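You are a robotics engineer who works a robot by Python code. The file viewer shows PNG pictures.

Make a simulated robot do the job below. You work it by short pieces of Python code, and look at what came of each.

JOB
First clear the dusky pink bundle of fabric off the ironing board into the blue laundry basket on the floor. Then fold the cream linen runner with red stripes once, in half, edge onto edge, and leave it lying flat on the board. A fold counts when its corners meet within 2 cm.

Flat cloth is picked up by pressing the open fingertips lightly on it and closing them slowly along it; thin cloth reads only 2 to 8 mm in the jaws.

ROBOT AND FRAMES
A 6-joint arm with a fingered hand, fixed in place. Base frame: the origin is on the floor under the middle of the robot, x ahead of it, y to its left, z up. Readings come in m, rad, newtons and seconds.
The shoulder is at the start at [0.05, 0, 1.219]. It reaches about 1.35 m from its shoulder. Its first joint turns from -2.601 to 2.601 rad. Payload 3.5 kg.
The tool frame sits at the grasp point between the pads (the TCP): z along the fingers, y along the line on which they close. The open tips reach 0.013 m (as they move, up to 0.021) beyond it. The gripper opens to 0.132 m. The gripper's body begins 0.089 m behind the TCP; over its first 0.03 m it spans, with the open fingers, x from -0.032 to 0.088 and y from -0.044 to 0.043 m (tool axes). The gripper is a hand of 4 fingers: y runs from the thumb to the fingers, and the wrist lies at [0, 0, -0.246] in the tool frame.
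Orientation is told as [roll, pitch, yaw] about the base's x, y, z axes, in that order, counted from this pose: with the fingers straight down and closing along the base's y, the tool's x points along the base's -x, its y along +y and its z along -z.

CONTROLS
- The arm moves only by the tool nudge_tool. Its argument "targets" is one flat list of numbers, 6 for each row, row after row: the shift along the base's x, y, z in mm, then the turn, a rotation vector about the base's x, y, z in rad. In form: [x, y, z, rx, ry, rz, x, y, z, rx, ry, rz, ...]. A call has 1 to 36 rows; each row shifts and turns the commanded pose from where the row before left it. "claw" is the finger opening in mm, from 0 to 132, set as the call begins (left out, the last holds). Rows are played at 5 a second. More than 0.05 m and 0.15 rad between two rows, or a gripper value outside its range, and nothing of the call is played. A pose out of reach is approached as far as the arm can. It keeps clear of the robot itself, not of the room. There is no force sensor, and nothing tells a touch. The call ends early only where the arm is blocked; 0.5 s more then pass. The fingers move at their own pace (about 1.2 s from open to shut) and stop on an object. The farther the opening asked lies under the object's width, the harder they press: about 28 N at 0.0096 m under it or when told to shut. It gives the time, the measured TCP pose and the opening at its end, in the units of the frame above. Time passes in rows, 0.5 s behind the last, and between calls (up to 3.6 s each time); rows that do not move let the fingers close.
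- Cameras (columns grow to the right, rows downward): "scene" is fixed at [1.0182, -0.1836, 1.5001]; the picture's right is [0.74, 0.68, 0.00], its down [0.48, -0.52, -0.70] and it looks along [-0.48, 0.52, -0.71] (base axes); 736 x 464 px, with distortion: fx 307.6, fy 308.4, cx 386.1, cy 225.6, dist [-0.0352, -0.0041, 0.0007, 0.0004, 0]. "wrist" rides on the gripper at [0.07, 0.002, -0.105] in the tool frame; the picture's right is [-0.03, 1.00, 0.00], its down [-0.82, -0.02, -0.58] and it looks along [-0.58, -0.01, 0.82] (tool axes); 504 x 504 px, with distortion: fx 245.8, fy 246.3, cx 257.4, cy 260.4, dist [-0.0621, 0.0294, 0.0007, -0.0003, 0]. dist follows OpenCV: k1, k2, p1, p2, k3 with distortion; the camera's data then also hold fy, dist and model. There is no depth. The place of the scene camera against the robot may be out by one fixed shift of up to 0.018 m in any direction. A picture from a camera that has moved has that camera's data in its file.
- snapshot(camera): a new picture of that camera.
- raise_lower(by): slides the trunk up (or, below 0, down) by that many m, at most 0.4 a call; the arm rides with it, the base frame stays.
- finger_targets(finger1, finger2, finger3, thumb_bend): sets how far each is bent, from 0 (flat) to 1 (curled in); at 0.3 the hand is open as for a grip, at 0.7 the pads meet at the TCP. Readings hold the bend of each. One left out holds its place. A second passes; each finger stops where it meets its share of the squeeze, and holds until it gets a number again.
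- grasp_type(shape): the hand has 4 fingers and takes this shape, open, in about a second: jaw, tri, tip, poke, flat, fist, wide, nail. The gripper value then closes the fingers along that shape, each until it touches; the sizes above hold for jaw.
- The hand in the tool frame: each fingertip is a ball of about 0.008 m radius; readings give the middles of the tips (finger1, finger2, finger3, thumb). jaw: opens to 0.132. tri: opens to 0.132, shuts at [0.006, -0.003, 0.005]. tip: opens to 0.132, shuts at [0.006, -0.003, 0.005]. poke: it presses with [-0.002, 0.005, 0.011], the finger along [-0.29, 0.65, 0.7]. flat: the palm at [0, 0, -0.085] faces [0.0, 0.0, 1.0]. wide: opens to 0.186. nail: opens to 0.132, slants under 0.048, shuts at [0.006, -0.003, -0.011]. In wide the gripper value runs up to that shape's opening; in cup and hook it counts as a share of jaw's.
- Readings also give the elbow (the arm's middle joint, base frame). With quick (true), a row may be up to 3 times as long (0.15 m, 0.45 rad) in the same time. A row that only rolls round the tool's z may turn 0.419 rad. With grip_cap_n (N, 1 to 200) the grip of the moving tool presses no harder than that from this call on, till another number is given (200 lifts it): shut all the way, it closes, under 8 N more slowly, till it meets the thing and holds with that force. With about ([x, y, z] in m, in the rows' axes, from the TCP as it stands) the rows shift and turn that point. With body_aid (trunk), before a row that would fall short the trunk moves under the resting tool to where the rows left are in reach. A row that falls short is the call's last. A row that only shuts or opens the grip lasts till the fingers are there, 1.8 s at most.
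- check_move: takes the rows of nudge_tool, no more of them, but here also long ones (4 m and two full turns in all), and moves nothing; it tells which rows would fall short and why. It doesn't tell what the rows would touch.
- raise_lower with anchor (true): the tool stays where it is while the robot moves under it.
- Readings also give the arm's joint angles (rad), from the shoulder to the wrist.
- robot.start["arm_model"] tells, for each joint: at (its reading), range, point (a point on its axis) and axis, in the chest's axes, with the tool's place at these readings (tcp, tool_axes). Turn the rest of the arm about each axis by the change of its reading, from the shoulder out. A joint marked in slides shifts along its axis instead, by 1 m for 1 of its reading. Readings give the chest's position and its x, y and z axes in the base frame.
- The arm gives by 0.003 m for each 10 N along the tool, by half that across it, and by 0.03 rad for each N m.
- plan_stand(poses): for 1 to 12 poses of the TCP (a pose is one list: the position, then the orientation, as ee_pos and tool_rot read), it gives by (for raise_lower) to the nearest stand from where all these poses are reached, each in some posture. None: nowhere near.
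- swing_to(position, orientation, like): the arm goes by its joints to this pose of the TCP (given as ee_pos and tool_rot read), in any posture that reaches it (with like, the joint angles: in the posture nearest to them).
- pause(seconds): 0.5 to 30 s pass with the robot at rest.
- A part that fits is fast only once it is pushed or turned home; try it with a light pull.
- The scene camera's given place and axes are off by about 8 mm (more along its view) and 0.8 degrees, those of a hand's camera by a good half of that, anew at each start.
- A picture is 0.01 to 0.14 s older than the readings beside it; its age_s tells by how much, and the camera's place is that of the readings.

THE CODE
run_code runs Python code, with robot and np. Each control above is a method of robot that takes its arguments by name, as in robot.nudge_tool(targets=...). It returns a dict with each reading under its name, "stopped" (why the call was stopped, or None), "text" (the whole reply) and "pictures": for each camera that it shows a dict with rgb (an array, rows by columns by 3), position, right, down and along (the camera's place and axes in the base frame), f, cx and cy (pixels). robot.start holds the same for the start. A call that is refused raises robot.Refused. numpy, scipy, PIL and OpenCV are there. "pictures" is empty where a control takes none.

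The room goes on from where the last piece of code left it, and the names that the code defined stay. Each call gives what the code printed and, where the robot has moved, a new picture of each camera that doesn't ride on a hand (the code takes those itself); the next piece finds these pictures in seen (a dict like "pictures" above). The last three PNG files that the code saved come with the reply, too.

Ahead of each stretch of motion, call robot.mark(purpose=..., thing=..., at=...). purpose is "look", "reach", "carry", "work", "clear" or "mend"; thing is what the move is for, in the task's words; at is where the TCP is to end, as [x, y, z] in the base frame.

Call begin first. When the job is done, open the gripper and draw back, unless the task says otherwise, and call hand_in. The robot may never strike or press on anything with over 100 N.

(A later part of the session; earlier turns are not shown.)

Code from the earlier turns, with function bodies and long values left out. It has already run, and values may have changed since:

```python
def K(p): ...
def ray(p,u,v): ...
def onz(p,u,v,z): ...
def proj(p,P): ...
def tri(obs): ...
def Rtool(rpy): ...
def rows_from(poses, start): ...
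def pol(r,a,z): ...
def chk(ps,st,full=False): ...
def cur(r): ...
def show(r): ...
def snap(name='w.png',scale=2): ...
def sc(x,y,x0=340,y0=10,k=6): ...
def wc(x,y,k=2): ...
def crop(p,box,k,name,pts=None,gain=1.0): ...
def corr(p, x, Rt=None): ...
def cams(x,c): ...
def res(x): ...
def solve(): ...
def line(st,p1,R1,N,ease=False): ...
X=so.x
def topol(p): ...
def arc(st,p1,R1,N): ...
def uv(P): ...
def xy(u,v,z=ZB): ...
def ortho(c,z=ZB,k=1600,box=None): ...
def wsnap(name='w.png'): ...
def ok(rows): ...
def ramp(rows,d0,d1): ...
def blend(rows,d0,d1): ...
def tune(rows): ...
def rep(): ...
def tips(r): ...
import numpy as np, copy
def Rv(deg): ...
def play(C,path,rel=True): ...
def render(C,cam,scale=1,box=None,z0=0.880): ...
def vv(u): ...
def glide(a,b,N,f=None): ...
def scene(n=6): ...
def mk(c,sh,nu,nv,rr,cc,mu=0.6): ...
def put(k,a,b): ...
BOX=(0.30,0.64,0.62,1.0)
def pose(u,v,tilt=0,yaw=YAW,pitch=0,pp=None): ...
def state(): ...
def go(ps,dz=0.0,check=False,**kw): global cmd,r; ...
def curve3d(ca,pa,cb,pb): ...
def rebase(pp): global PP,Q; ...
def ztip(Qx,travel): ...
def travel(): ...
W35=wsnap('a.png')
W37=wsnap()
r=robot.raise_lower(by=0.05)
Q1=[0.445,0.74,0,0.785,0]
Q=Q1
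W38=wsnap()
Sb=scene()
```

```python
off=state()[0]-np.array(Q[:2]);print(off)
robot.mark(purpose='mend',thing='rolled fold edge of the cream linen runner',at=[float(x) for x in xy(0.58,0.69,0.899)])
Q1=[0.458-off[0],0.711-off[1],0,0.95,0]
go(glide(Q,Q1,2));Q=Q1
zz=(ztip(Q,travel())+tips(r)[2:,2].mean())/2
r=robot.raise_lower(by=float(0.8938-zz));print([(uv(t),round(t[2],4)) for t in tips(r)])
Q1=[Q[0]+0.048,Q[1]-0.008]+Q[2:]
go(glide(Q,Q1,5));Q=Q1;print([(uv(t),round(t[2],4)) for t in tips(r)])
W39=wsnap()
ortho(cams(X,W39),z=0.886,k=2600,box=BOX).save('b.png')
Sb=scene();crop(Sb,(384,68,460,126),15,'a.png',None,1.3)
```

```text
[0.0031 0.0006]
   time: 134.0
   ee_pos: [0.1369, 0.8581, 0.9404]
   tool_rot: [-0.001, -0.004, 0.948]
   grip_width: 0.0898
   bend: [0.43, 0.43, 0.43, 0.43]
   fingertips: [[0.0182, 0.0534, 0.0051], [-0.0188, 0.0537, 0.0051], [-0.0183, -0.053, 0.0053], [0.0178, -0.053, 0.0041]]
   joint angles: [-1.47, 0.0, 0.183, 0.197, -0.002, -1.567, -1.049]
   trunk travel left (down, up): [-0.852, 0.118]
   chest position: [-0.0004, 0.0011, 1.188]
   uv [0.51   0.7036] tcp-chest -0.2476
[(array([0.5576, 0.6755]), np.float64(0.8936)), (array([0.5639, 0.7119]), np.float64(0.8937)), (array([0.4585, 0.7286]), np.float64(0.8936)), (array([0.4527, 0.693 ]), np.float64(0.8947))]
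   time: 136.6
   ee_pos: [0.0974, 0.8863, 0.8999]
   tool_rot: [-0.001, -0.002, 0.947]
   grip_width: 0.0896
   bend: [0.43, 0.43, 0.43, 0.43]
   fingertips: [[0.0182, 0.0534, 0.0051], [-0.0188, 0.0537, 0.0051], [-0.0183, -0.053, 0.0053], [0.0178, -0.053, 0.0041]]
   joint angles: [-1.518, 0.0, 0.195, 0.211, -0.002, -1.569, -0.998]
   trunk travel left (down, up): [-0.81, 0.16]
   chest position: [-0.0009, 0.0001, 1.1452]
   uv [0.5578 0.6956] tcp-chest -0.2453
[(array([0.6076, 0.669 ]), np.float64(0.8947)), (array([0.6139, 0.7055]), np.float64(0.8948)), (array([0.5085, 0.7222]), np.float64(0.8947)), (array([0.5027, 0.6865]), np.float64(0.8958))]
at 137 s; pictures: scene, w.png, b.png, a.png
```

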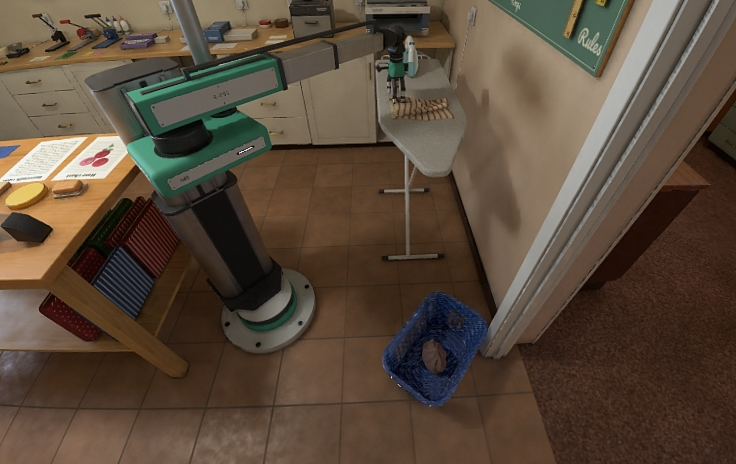

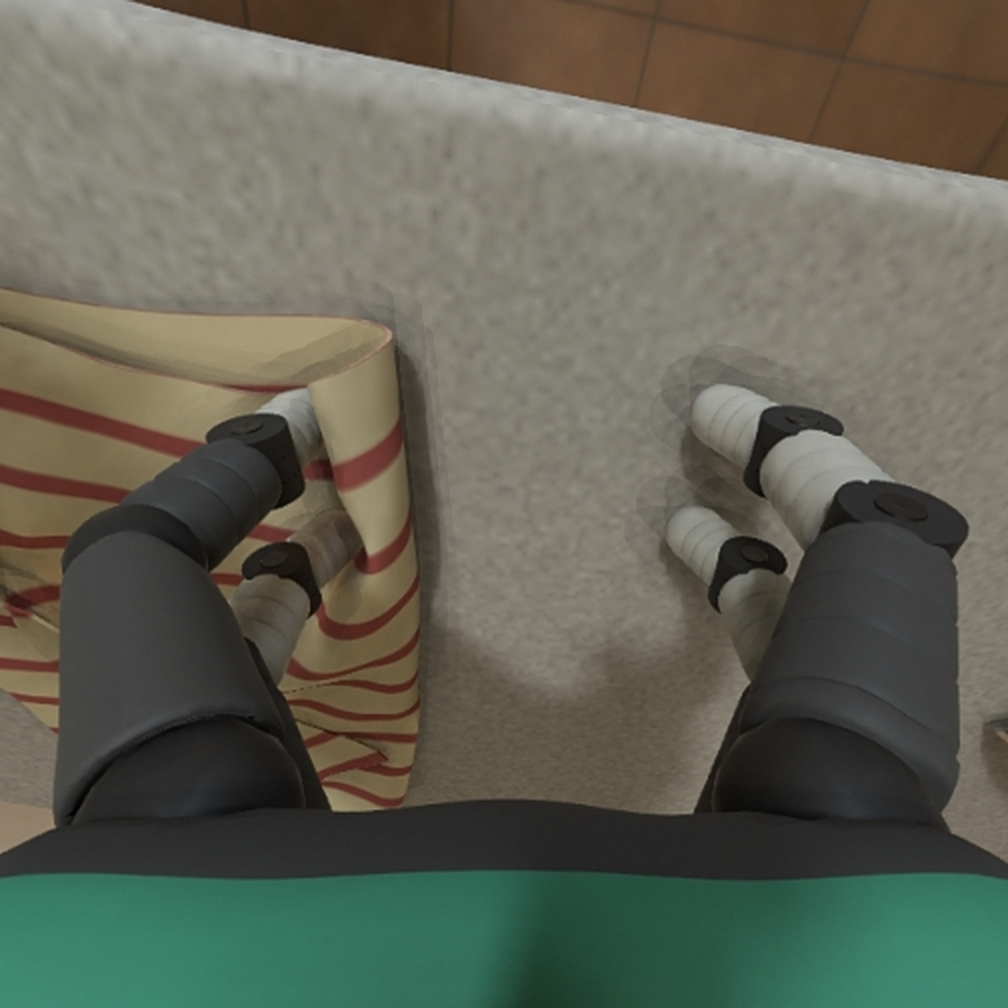

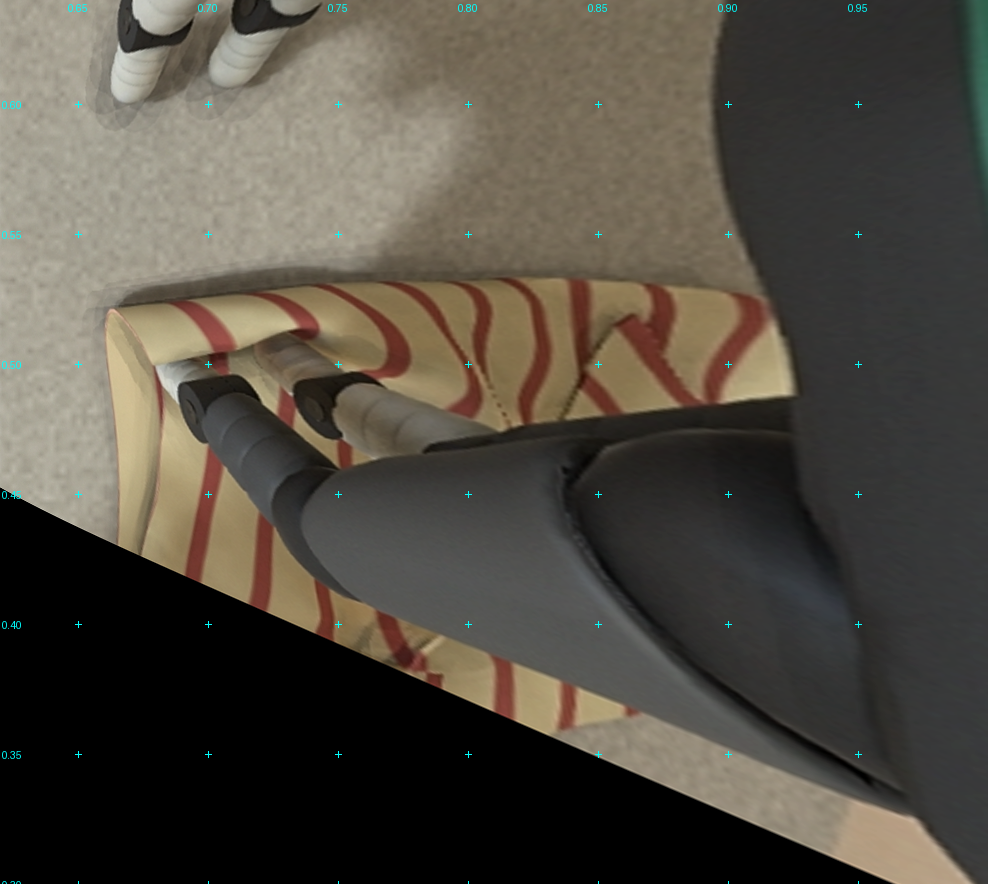

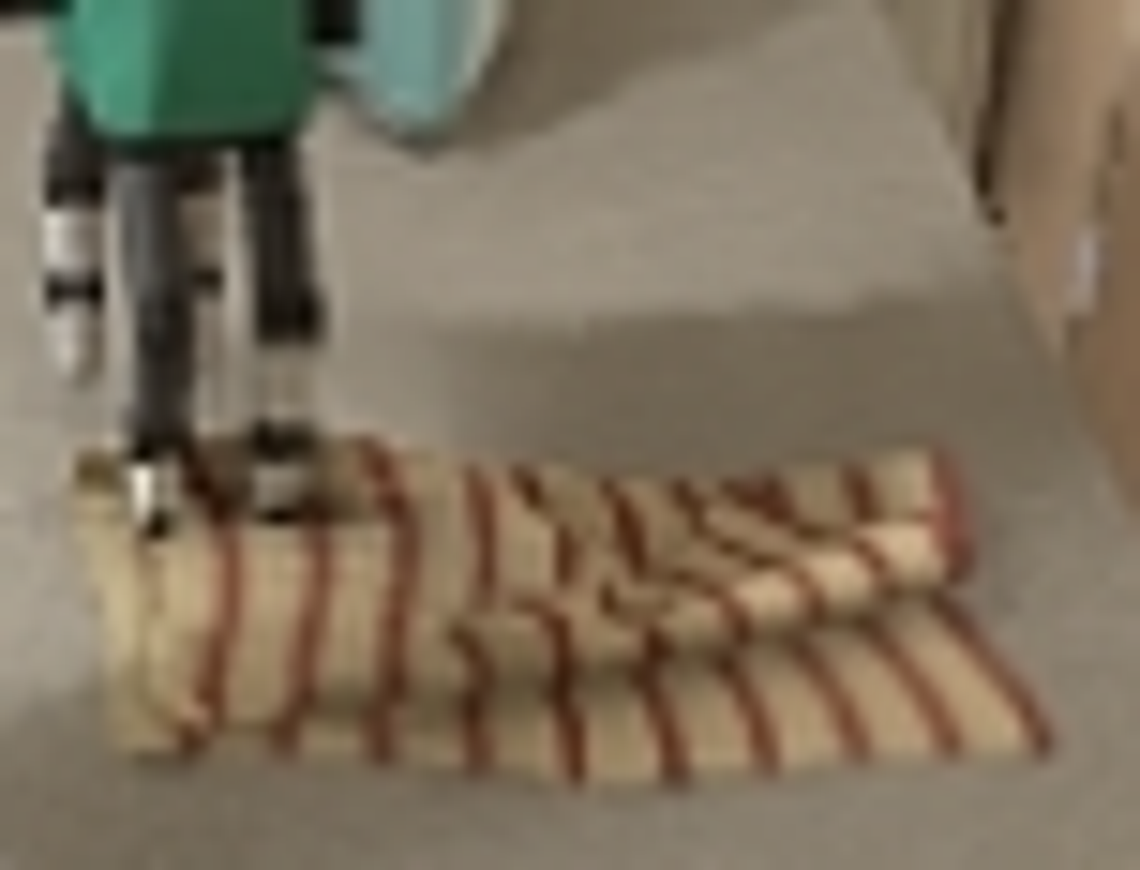

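```python
Q1=[Q[0]+0.030,Q[1]-0.006]+Q[2:]
go(glide(Q,Q1,4));Q=Q1;print([(uv(t),round(t[2],4)) for t in tips(r)])
W40=wsnap()
ortho(cams(X,W40),z=0.886,k=2600,box=BOX).save('b.png')
Sb=scene();crop(Sb,(384,68,460,126),15,'a.png',None,1.3)
```

```text
time: 137.6
   ee_pos: [0.0716, 0.9017, 0.8993]
   tool_rot: [-0.003, -0.002, 0.947]
   grip_width: 0.0896
   bend: [0.43, 0.43, 0.43, 0.43]
   fingertips: [[0.0182, 0.0534, 0.0051], [-0.0188, 0.0537, 0.0051], [-0.0183, -0.053, 0.0053], [0.0178, -0.053, 0.0041]]
   joint angles: [-1.548, 0.0, 0.204, 0.218, -0.002, -1.569, -0.97]
   trunk travel left (down, up): [-0.81, 0.16]
   chest position: [-0.001, 0.0001, 1.1452]
   uv [0.587  0.6882] tcp-chest -0.2459
[(array([0.6367, 0.6617]), np.float64(0.894)), (array([0.643 , 0.6981]), np.float64(0.8941)), (array([0.5376, 0.7148]), np.float64(0.8942)), (array([0.5318, 0.6792]), np.float64(0.8953))]
at 138 s; pictures: scene, w.png, b.png, a.png
```

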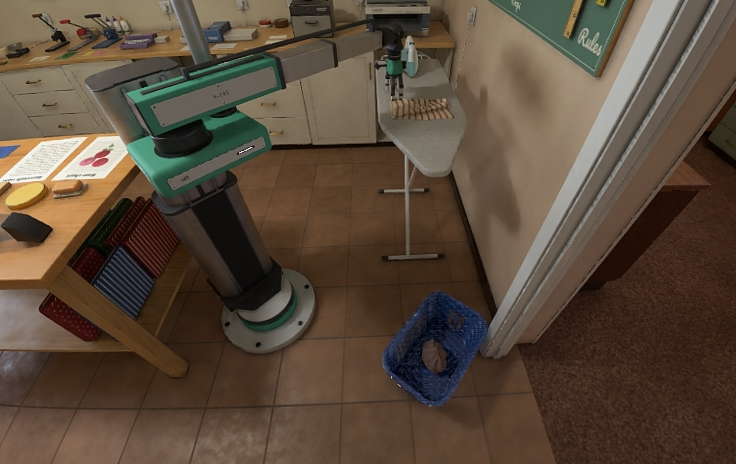

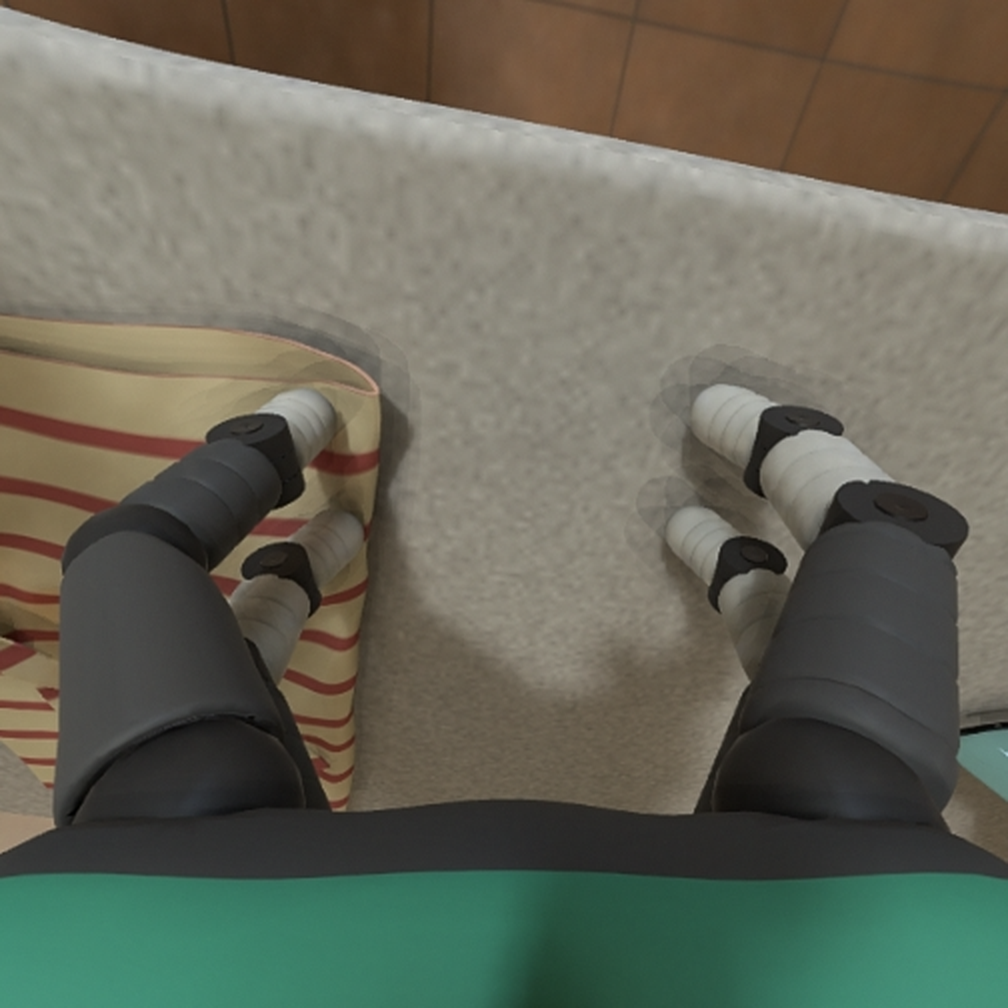

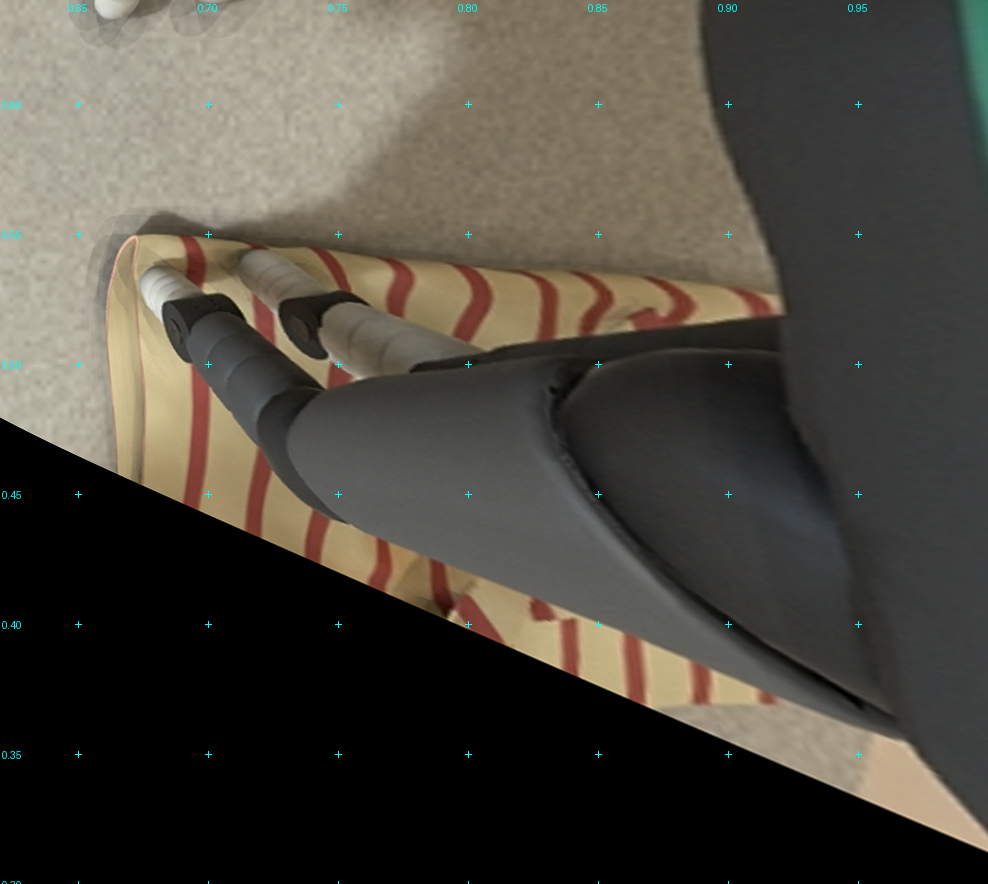

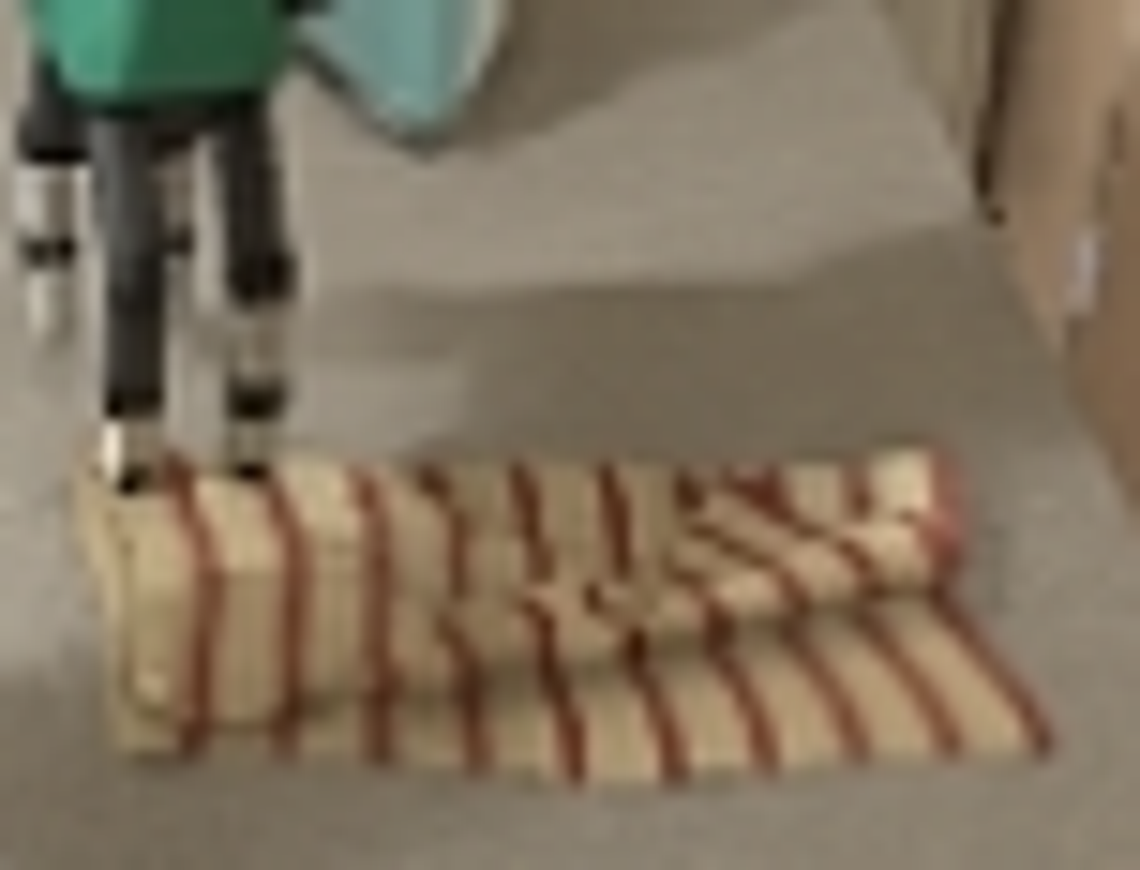

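```python
robot.mark(purpose='mend',thing='right corner of the cream linen runner',at=[float(x) for x in xy(0.48,0.85,0.902)])
r=robot.raise_lower(by=0.045)
rebase(np.array([-0.018,0,0.005]))
Q1=[0.478,0.862,0,0.95,18]
go(glide(Q,Q1,8),claw=27);Q=Q1;print([(uv(t),round(t[2],4)) for t in tips(r)])
W41=wsnap()
ortho(cams(X,W41),z=0.886,k=2600,box=BOX).save('b.png')
Sb=scene();crop(Sb,(384,68,460,126),15,'a.png',None,1.3)
```

```text
time: 140.6
   ee_pos: [0.2623, 0.9366, 0.9553]
   tool_rot: [0.001, 0.315, 0.945]
   grip_width: 0.0255
   bend: [0.62, 0.62, 0.62, 0.62]
   fingertips: [[0.0179, 0.0209, 0.0051], [-0.0182, 0.0215, 0.0042], [-0.018, -0.0218, 0.0051], [0.0188, -0.0204, 0.0047]]
   joint angles: [-1.319, 0.0, 0.269, 0.283, 0.119, -1.864, -1.182]
   trunk travel left (down, up): [-0.855, 0.115]
   chest position: [0.0012, -0.0008, 1.1898]
   uv [0.4768 0.8477] tcp-chest -0.2345
[(array([0.4945, 0.8261]), np.float64(0.956)), (array([0.5006, 0.8601]), np.float64(0.9457)), (array([0.4577, 0.8665]), np.float64(0.9449)), (array([0.4536, 0.8319]), np.float64(0.9566))]
at 141 s; pictures: scene, w.png, b.png, a.png
```

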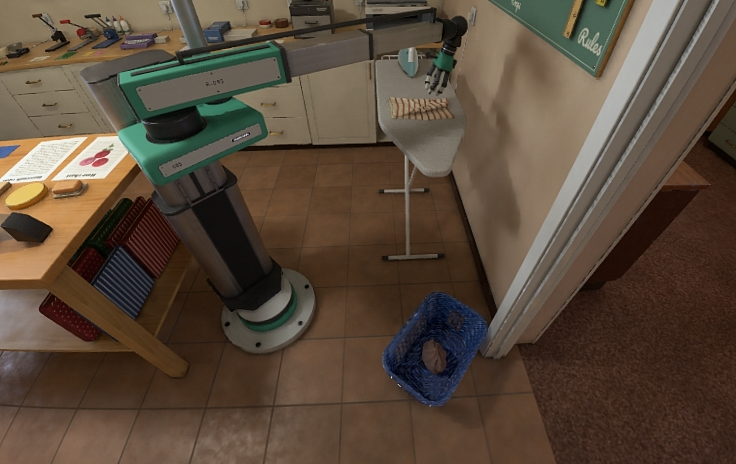

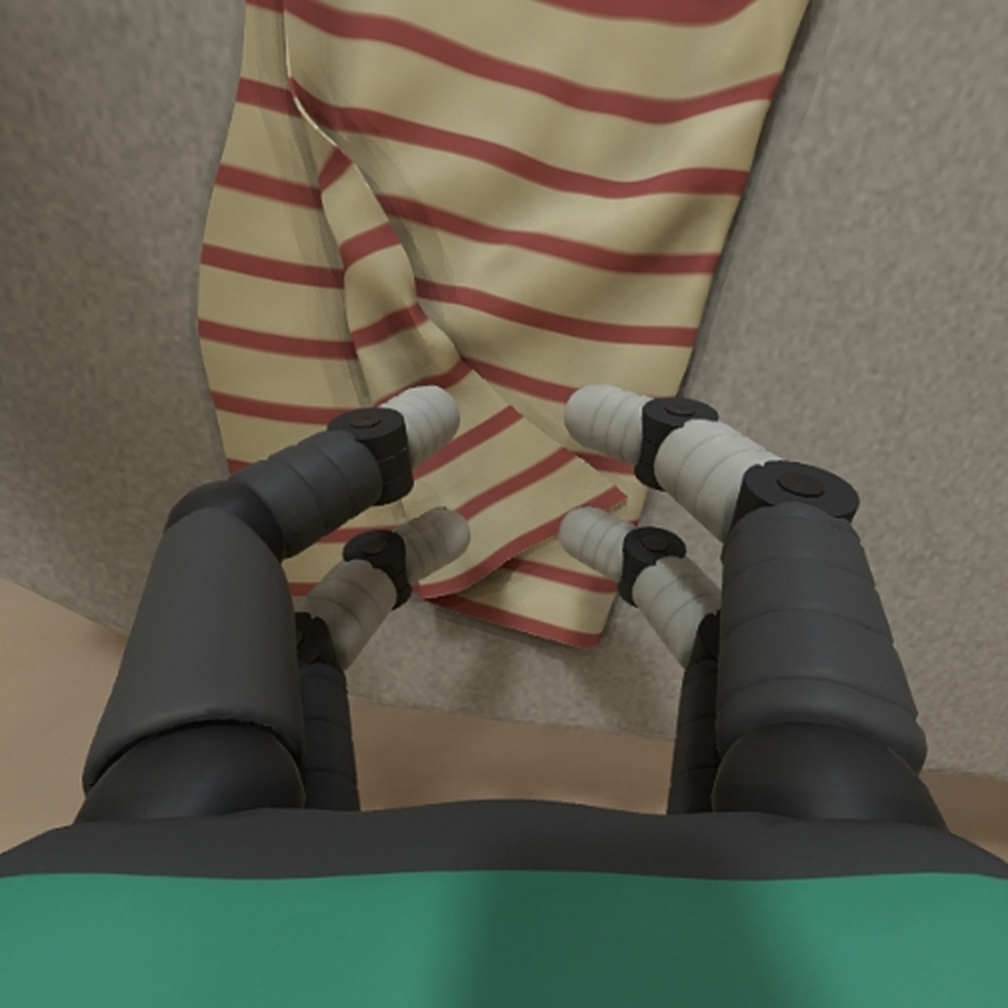

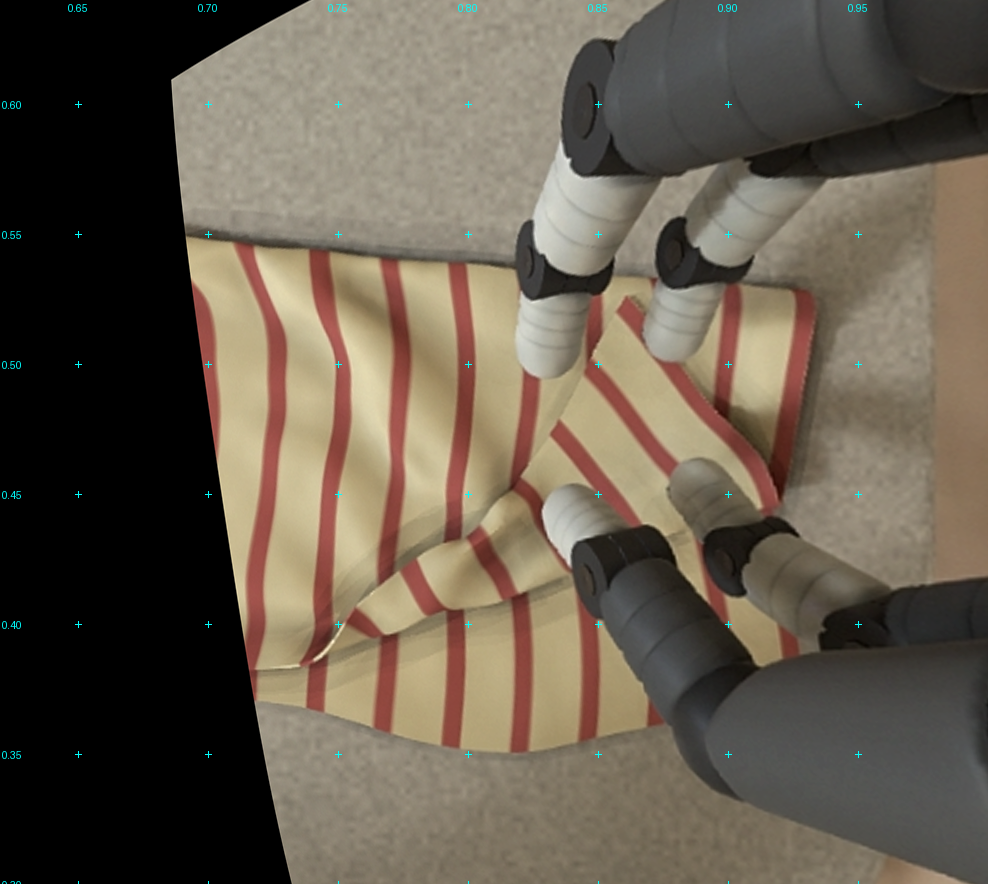

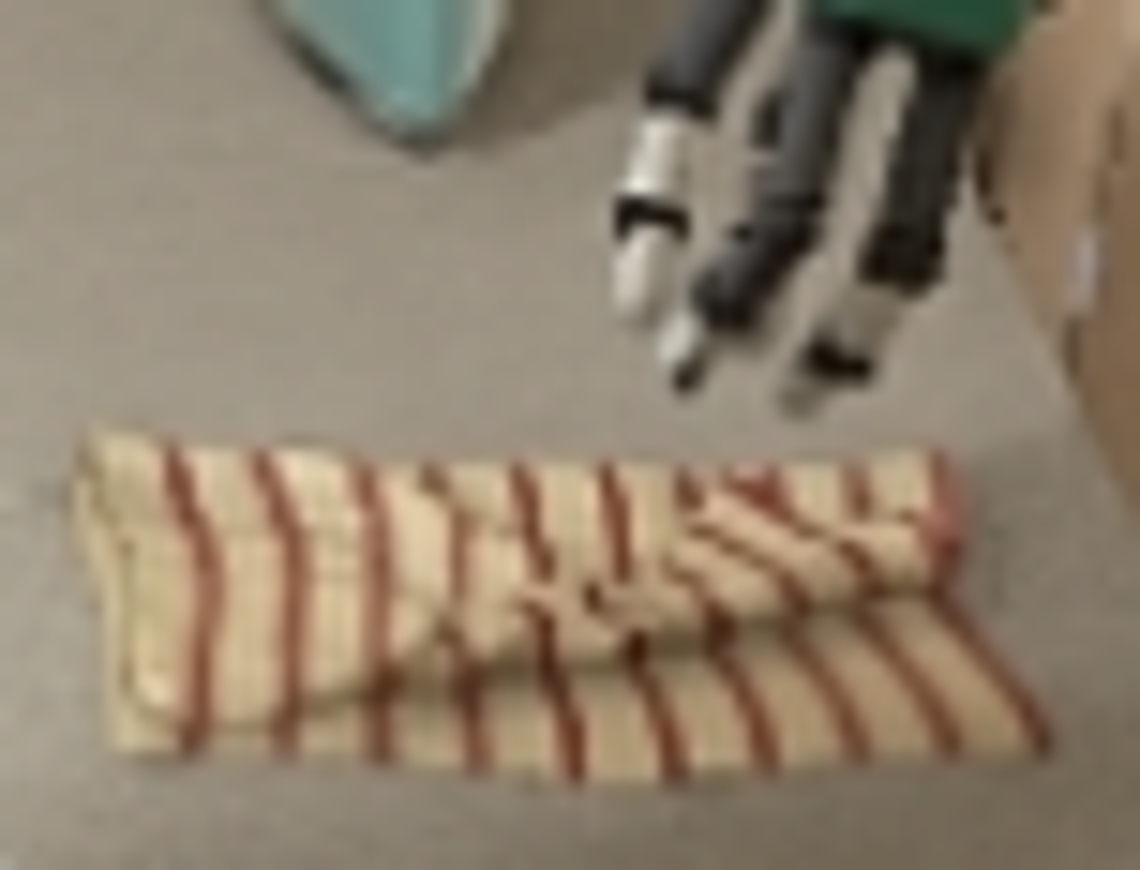

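```python
off=state()[0]-np.array(Q[:2]);print(off)
Q1=[0.4745-off[0],0.865-off[1],0,0.95,18]
go(glide(Q,Q1,1));Q=Q1
zz=(ztip(Q,travel())+tips(r)[1:3,2].mean())/2
r=robot.raise_lower(by=float(0.8906-zz));print([(uv(t),round(t[2],4)) for t in tips(r)],travel())
W42=wsnap('a.png')
r=robot.nudge_tool(targets=[0]*6,claw=0,grip_cap_n=6);rep()
W43=wsnap();crop(W43,(150,170,370,370),5,'b.png',None,1.3)
```

```text
[0.0013 0.0011]
   time: 141.2
   ee_pos: [0.2662, 0.935, 0.9568]
   tool_rot: [0.001, 0.315, 0.945]
   grip_width: 0.0255
   bend: [0.62, 0.62, 0.62, 0.62]
   fingertips: [[0.0179, 0.0209, 0.0051], [-0.0182, 0.0215, 0.0042], [-0.018, -0.0218, 0.0051], [0.0188, -0.0204, 0.0047]]
   joint angles: [-1.314, 0.0, 0.269, 0.283, 0.115, -1.862, -1.185]
   trunk travel left (down, up): [-0.855, 0.115]
   chest position: [0.0013, -0.0009, 1.1899]
   uv [0.4729 0.8494] tcp-chest -0.2331
[(array([0.4909, 0.8269]), np.float64(0.9018)), (array([0.4971, 0.8609]), np.float64(0.8917)), (array([0.4543, 0.8675]), np.float64(0.8908)), (array([0.45  , 0.8328]), np.float64(0.9025))] 0.8
   time: 144.2
   ee_pos: [0.2669, 0.9338, 0.9001]
   tool_rot: [-0.003, 0.309, 0.944]
   grip_width: 0.0
   bend: [0.69, 0.65, 0.7, 0.7]
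   fingertips: [[0.0185, 0.0066, 0.0078], [-0.0187, 0.0164, 0.0065], [-0.0183, -0.0086, 0.0067], [0.019, -0.0051, 0.007]]
   joint angles: [-1.314, 0.0, 0.267, 0.281, 0.113, -1.861, -1.185]
   trunk travel left (down, up): [-0.8, 0.17]
   chest position: [-0.0006, -0.0019, 1.1356]
   uv [0.4716 0.849 ] tcp-chest -0.2355
at 145 s; pictures: scene, a.png, w.png, b.png
```

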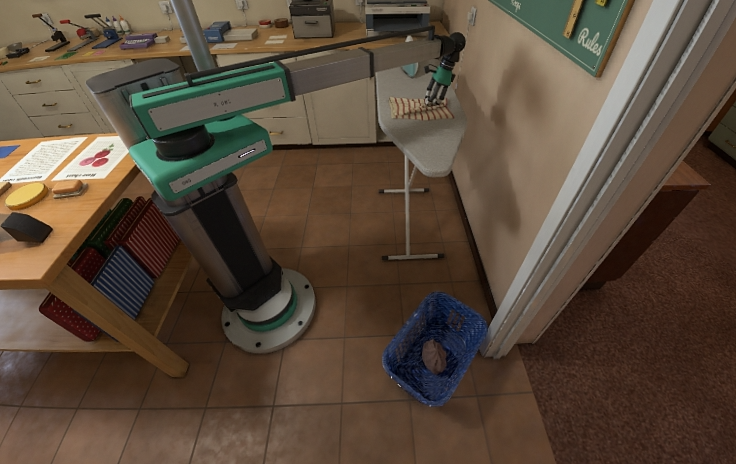

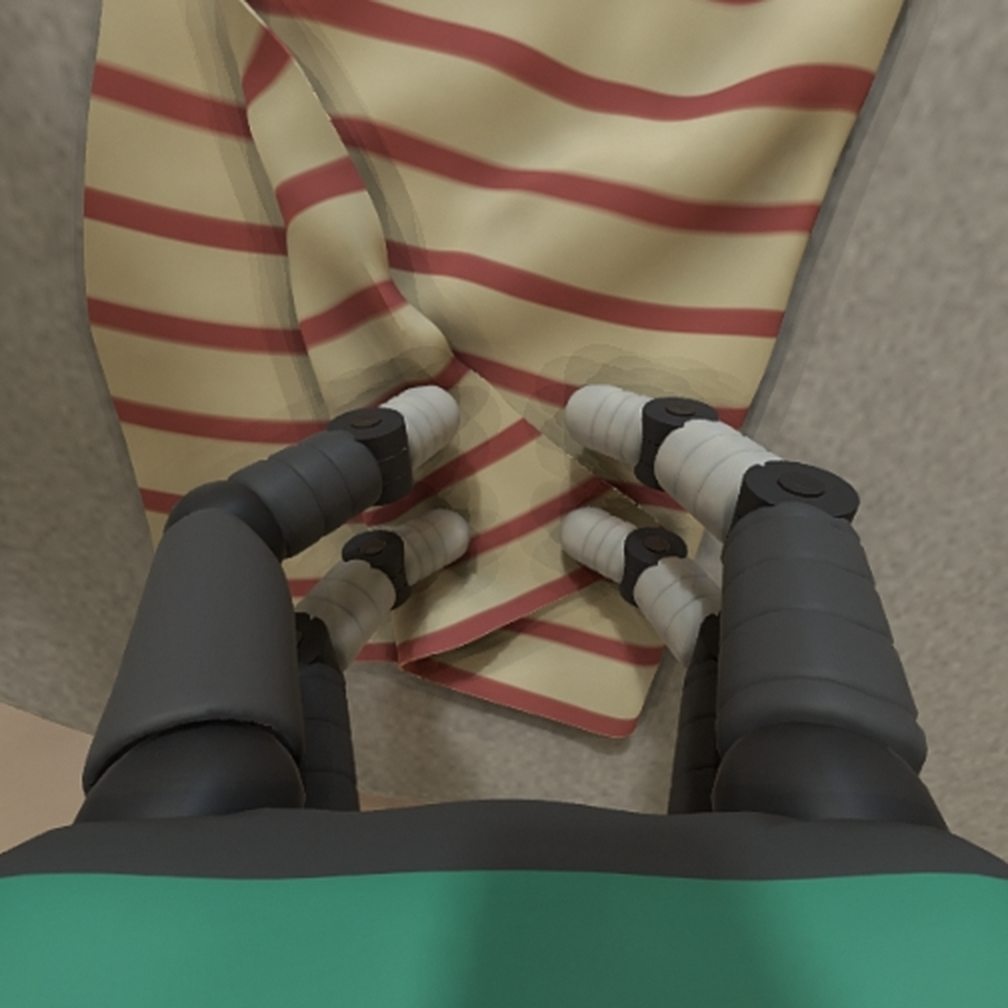

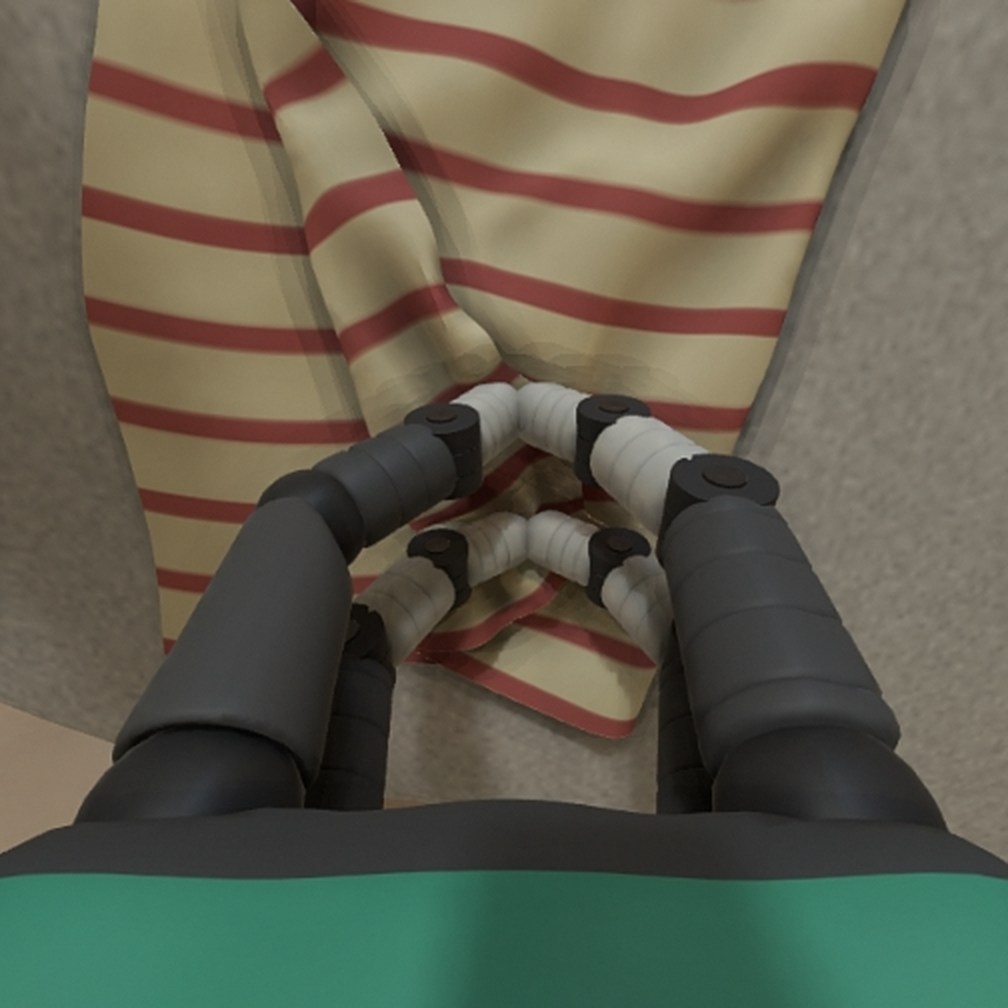

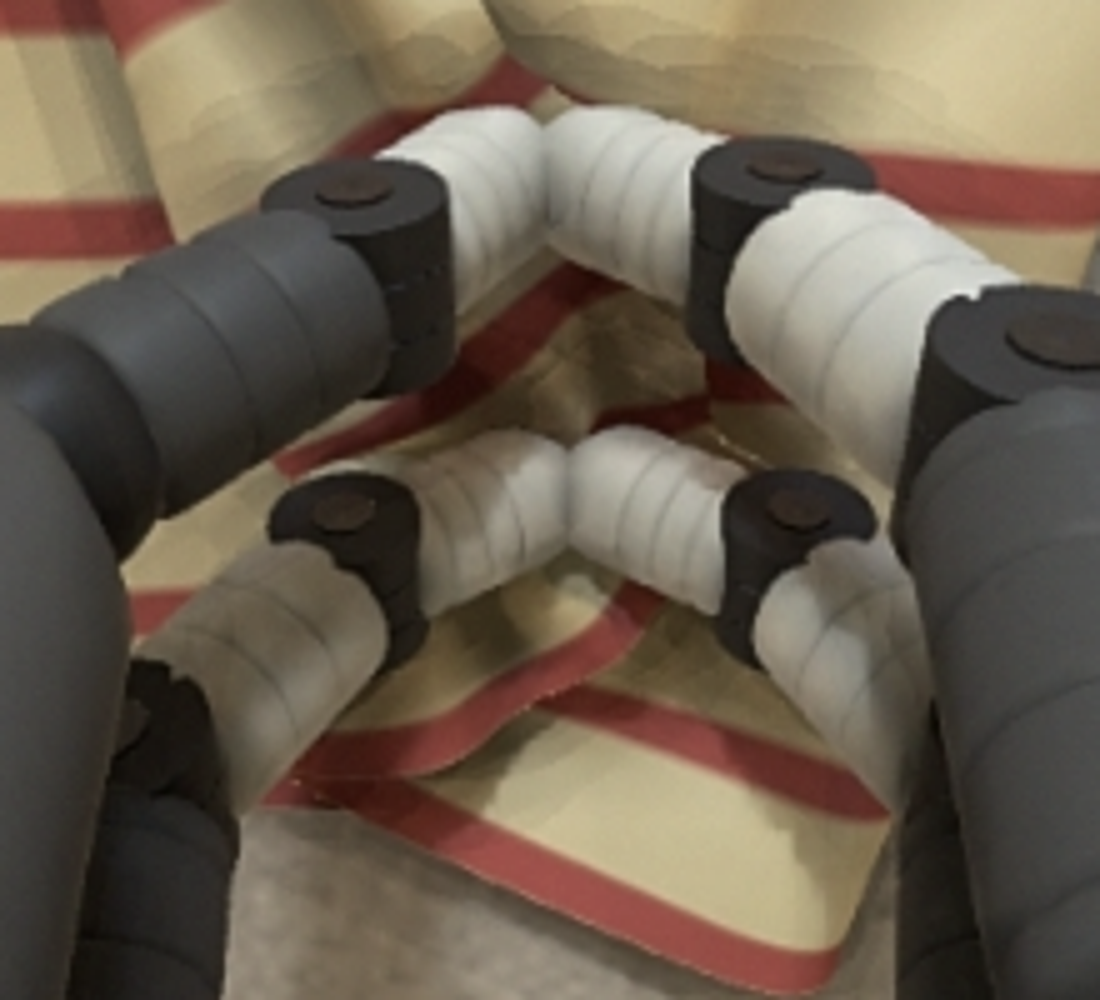

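```python
r=robot.raise_lower(by=0.016);rep()
W44=wsnap();crop(W44,(150,170,370,370),5,'b.png',None,1.3)
```

```text
time: 147.5
   ee_pos: [0.267, 0.9338, 0.9163]
   tool_rot: [-0.001, 0.313, 0.946]
   grip_width: 0.0
   bend: [0.7, 0.7, 0.73, 0.7]
   fingertips: [[0.0181, 0.007, 0.0068], [-0.0181, 0.0089, 0.0027], [-0.0177, -0.0011, 0.0029], [0.0189, -0.0043, 0.0069]]
   joint angles: [-1.316, 0.0, 0.269, 0.283, 0.115, -1.862, -1.185]
   trunk travel left (down, up): [-0.816, 0.154]
   chest position: [0.0002, -0.0003, 1.1509]
   uv [0.4715 0.8491] tcp-chest -0.2346
at 148 s; pictures: scene, w.png, b.png
```

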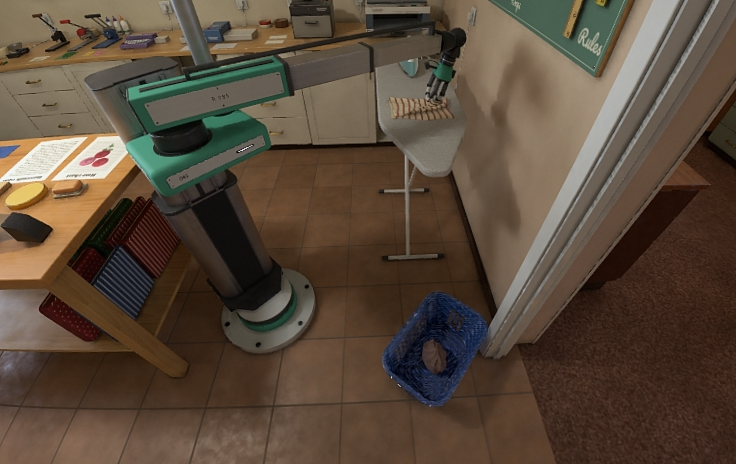

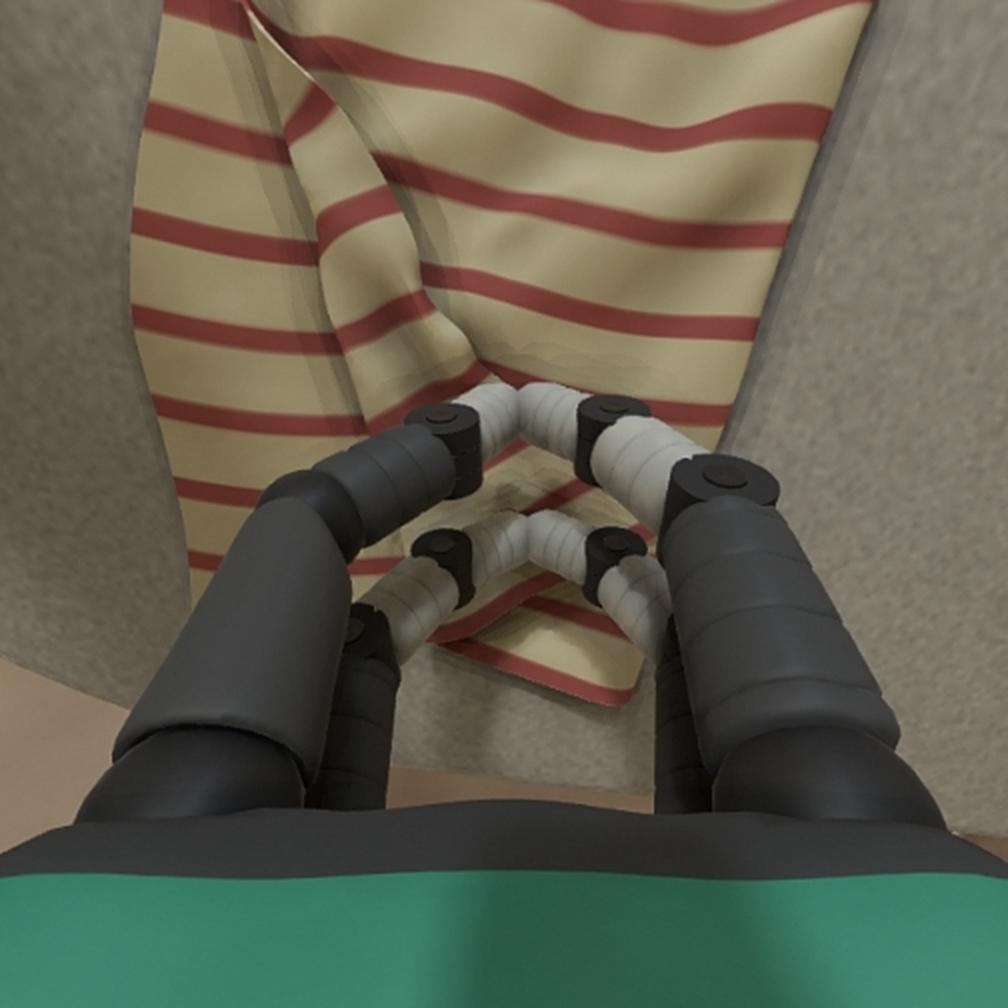

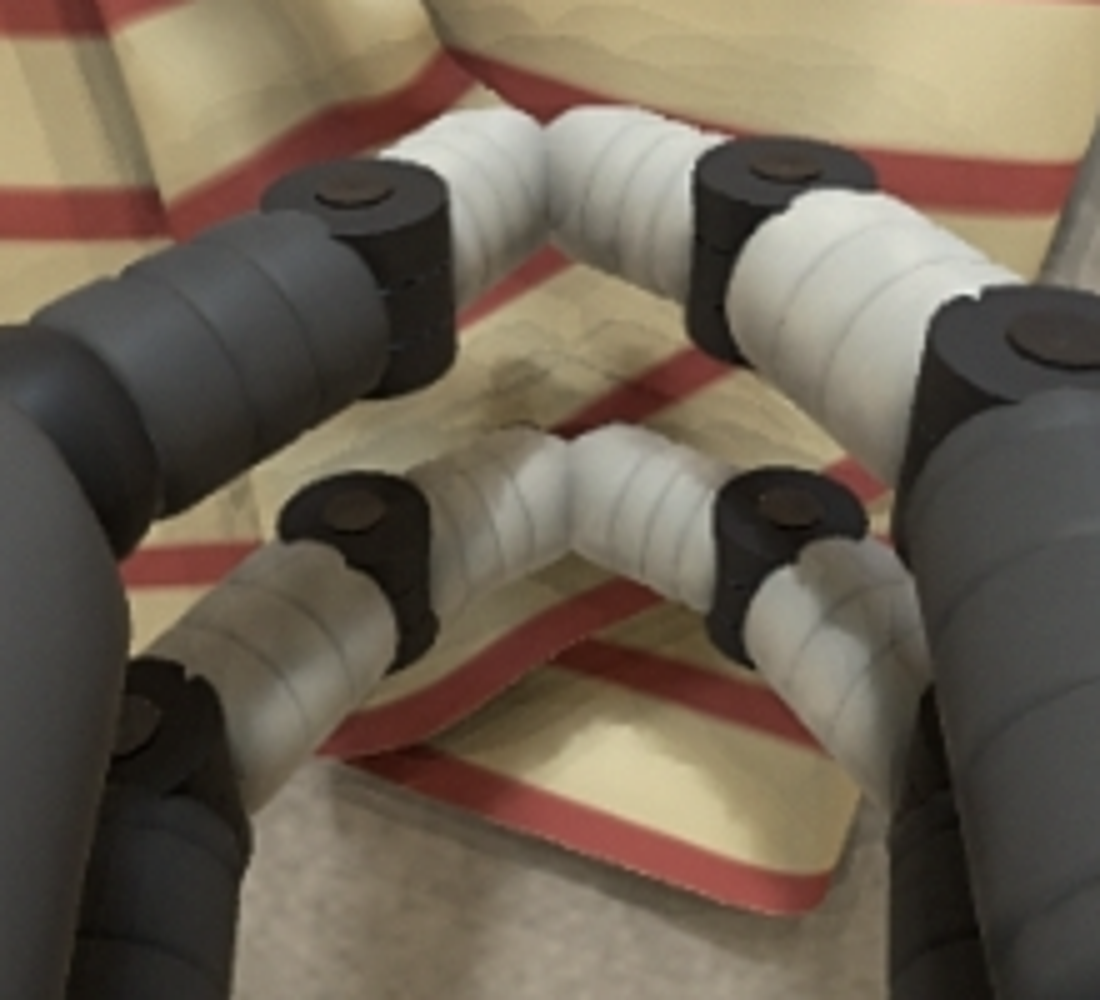

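```python
W44c=cams(X,W44)
ortho(W44c,z=0.890,k=4000,box=(0.34,0.57,0.72,0.98)).save('b.png')
print([(uv(t),round(t[2],4)) for t in tips(r)])
Sb=scene();crop(Sb,(384,68,460,126),15,'a.png',None,1.3)
```

```text
[(array([0.4753, 0.8289]), np.float64(0.9154)), (array([0.4829, 0.8638]), np.float64(0.9081)), (array([0.473, 0.865]), np.float64(0.9081)), (array([0.464 , 0.8299]), np.float64(0.9156))]
at 148 s; pictures: b.png, a.png
```

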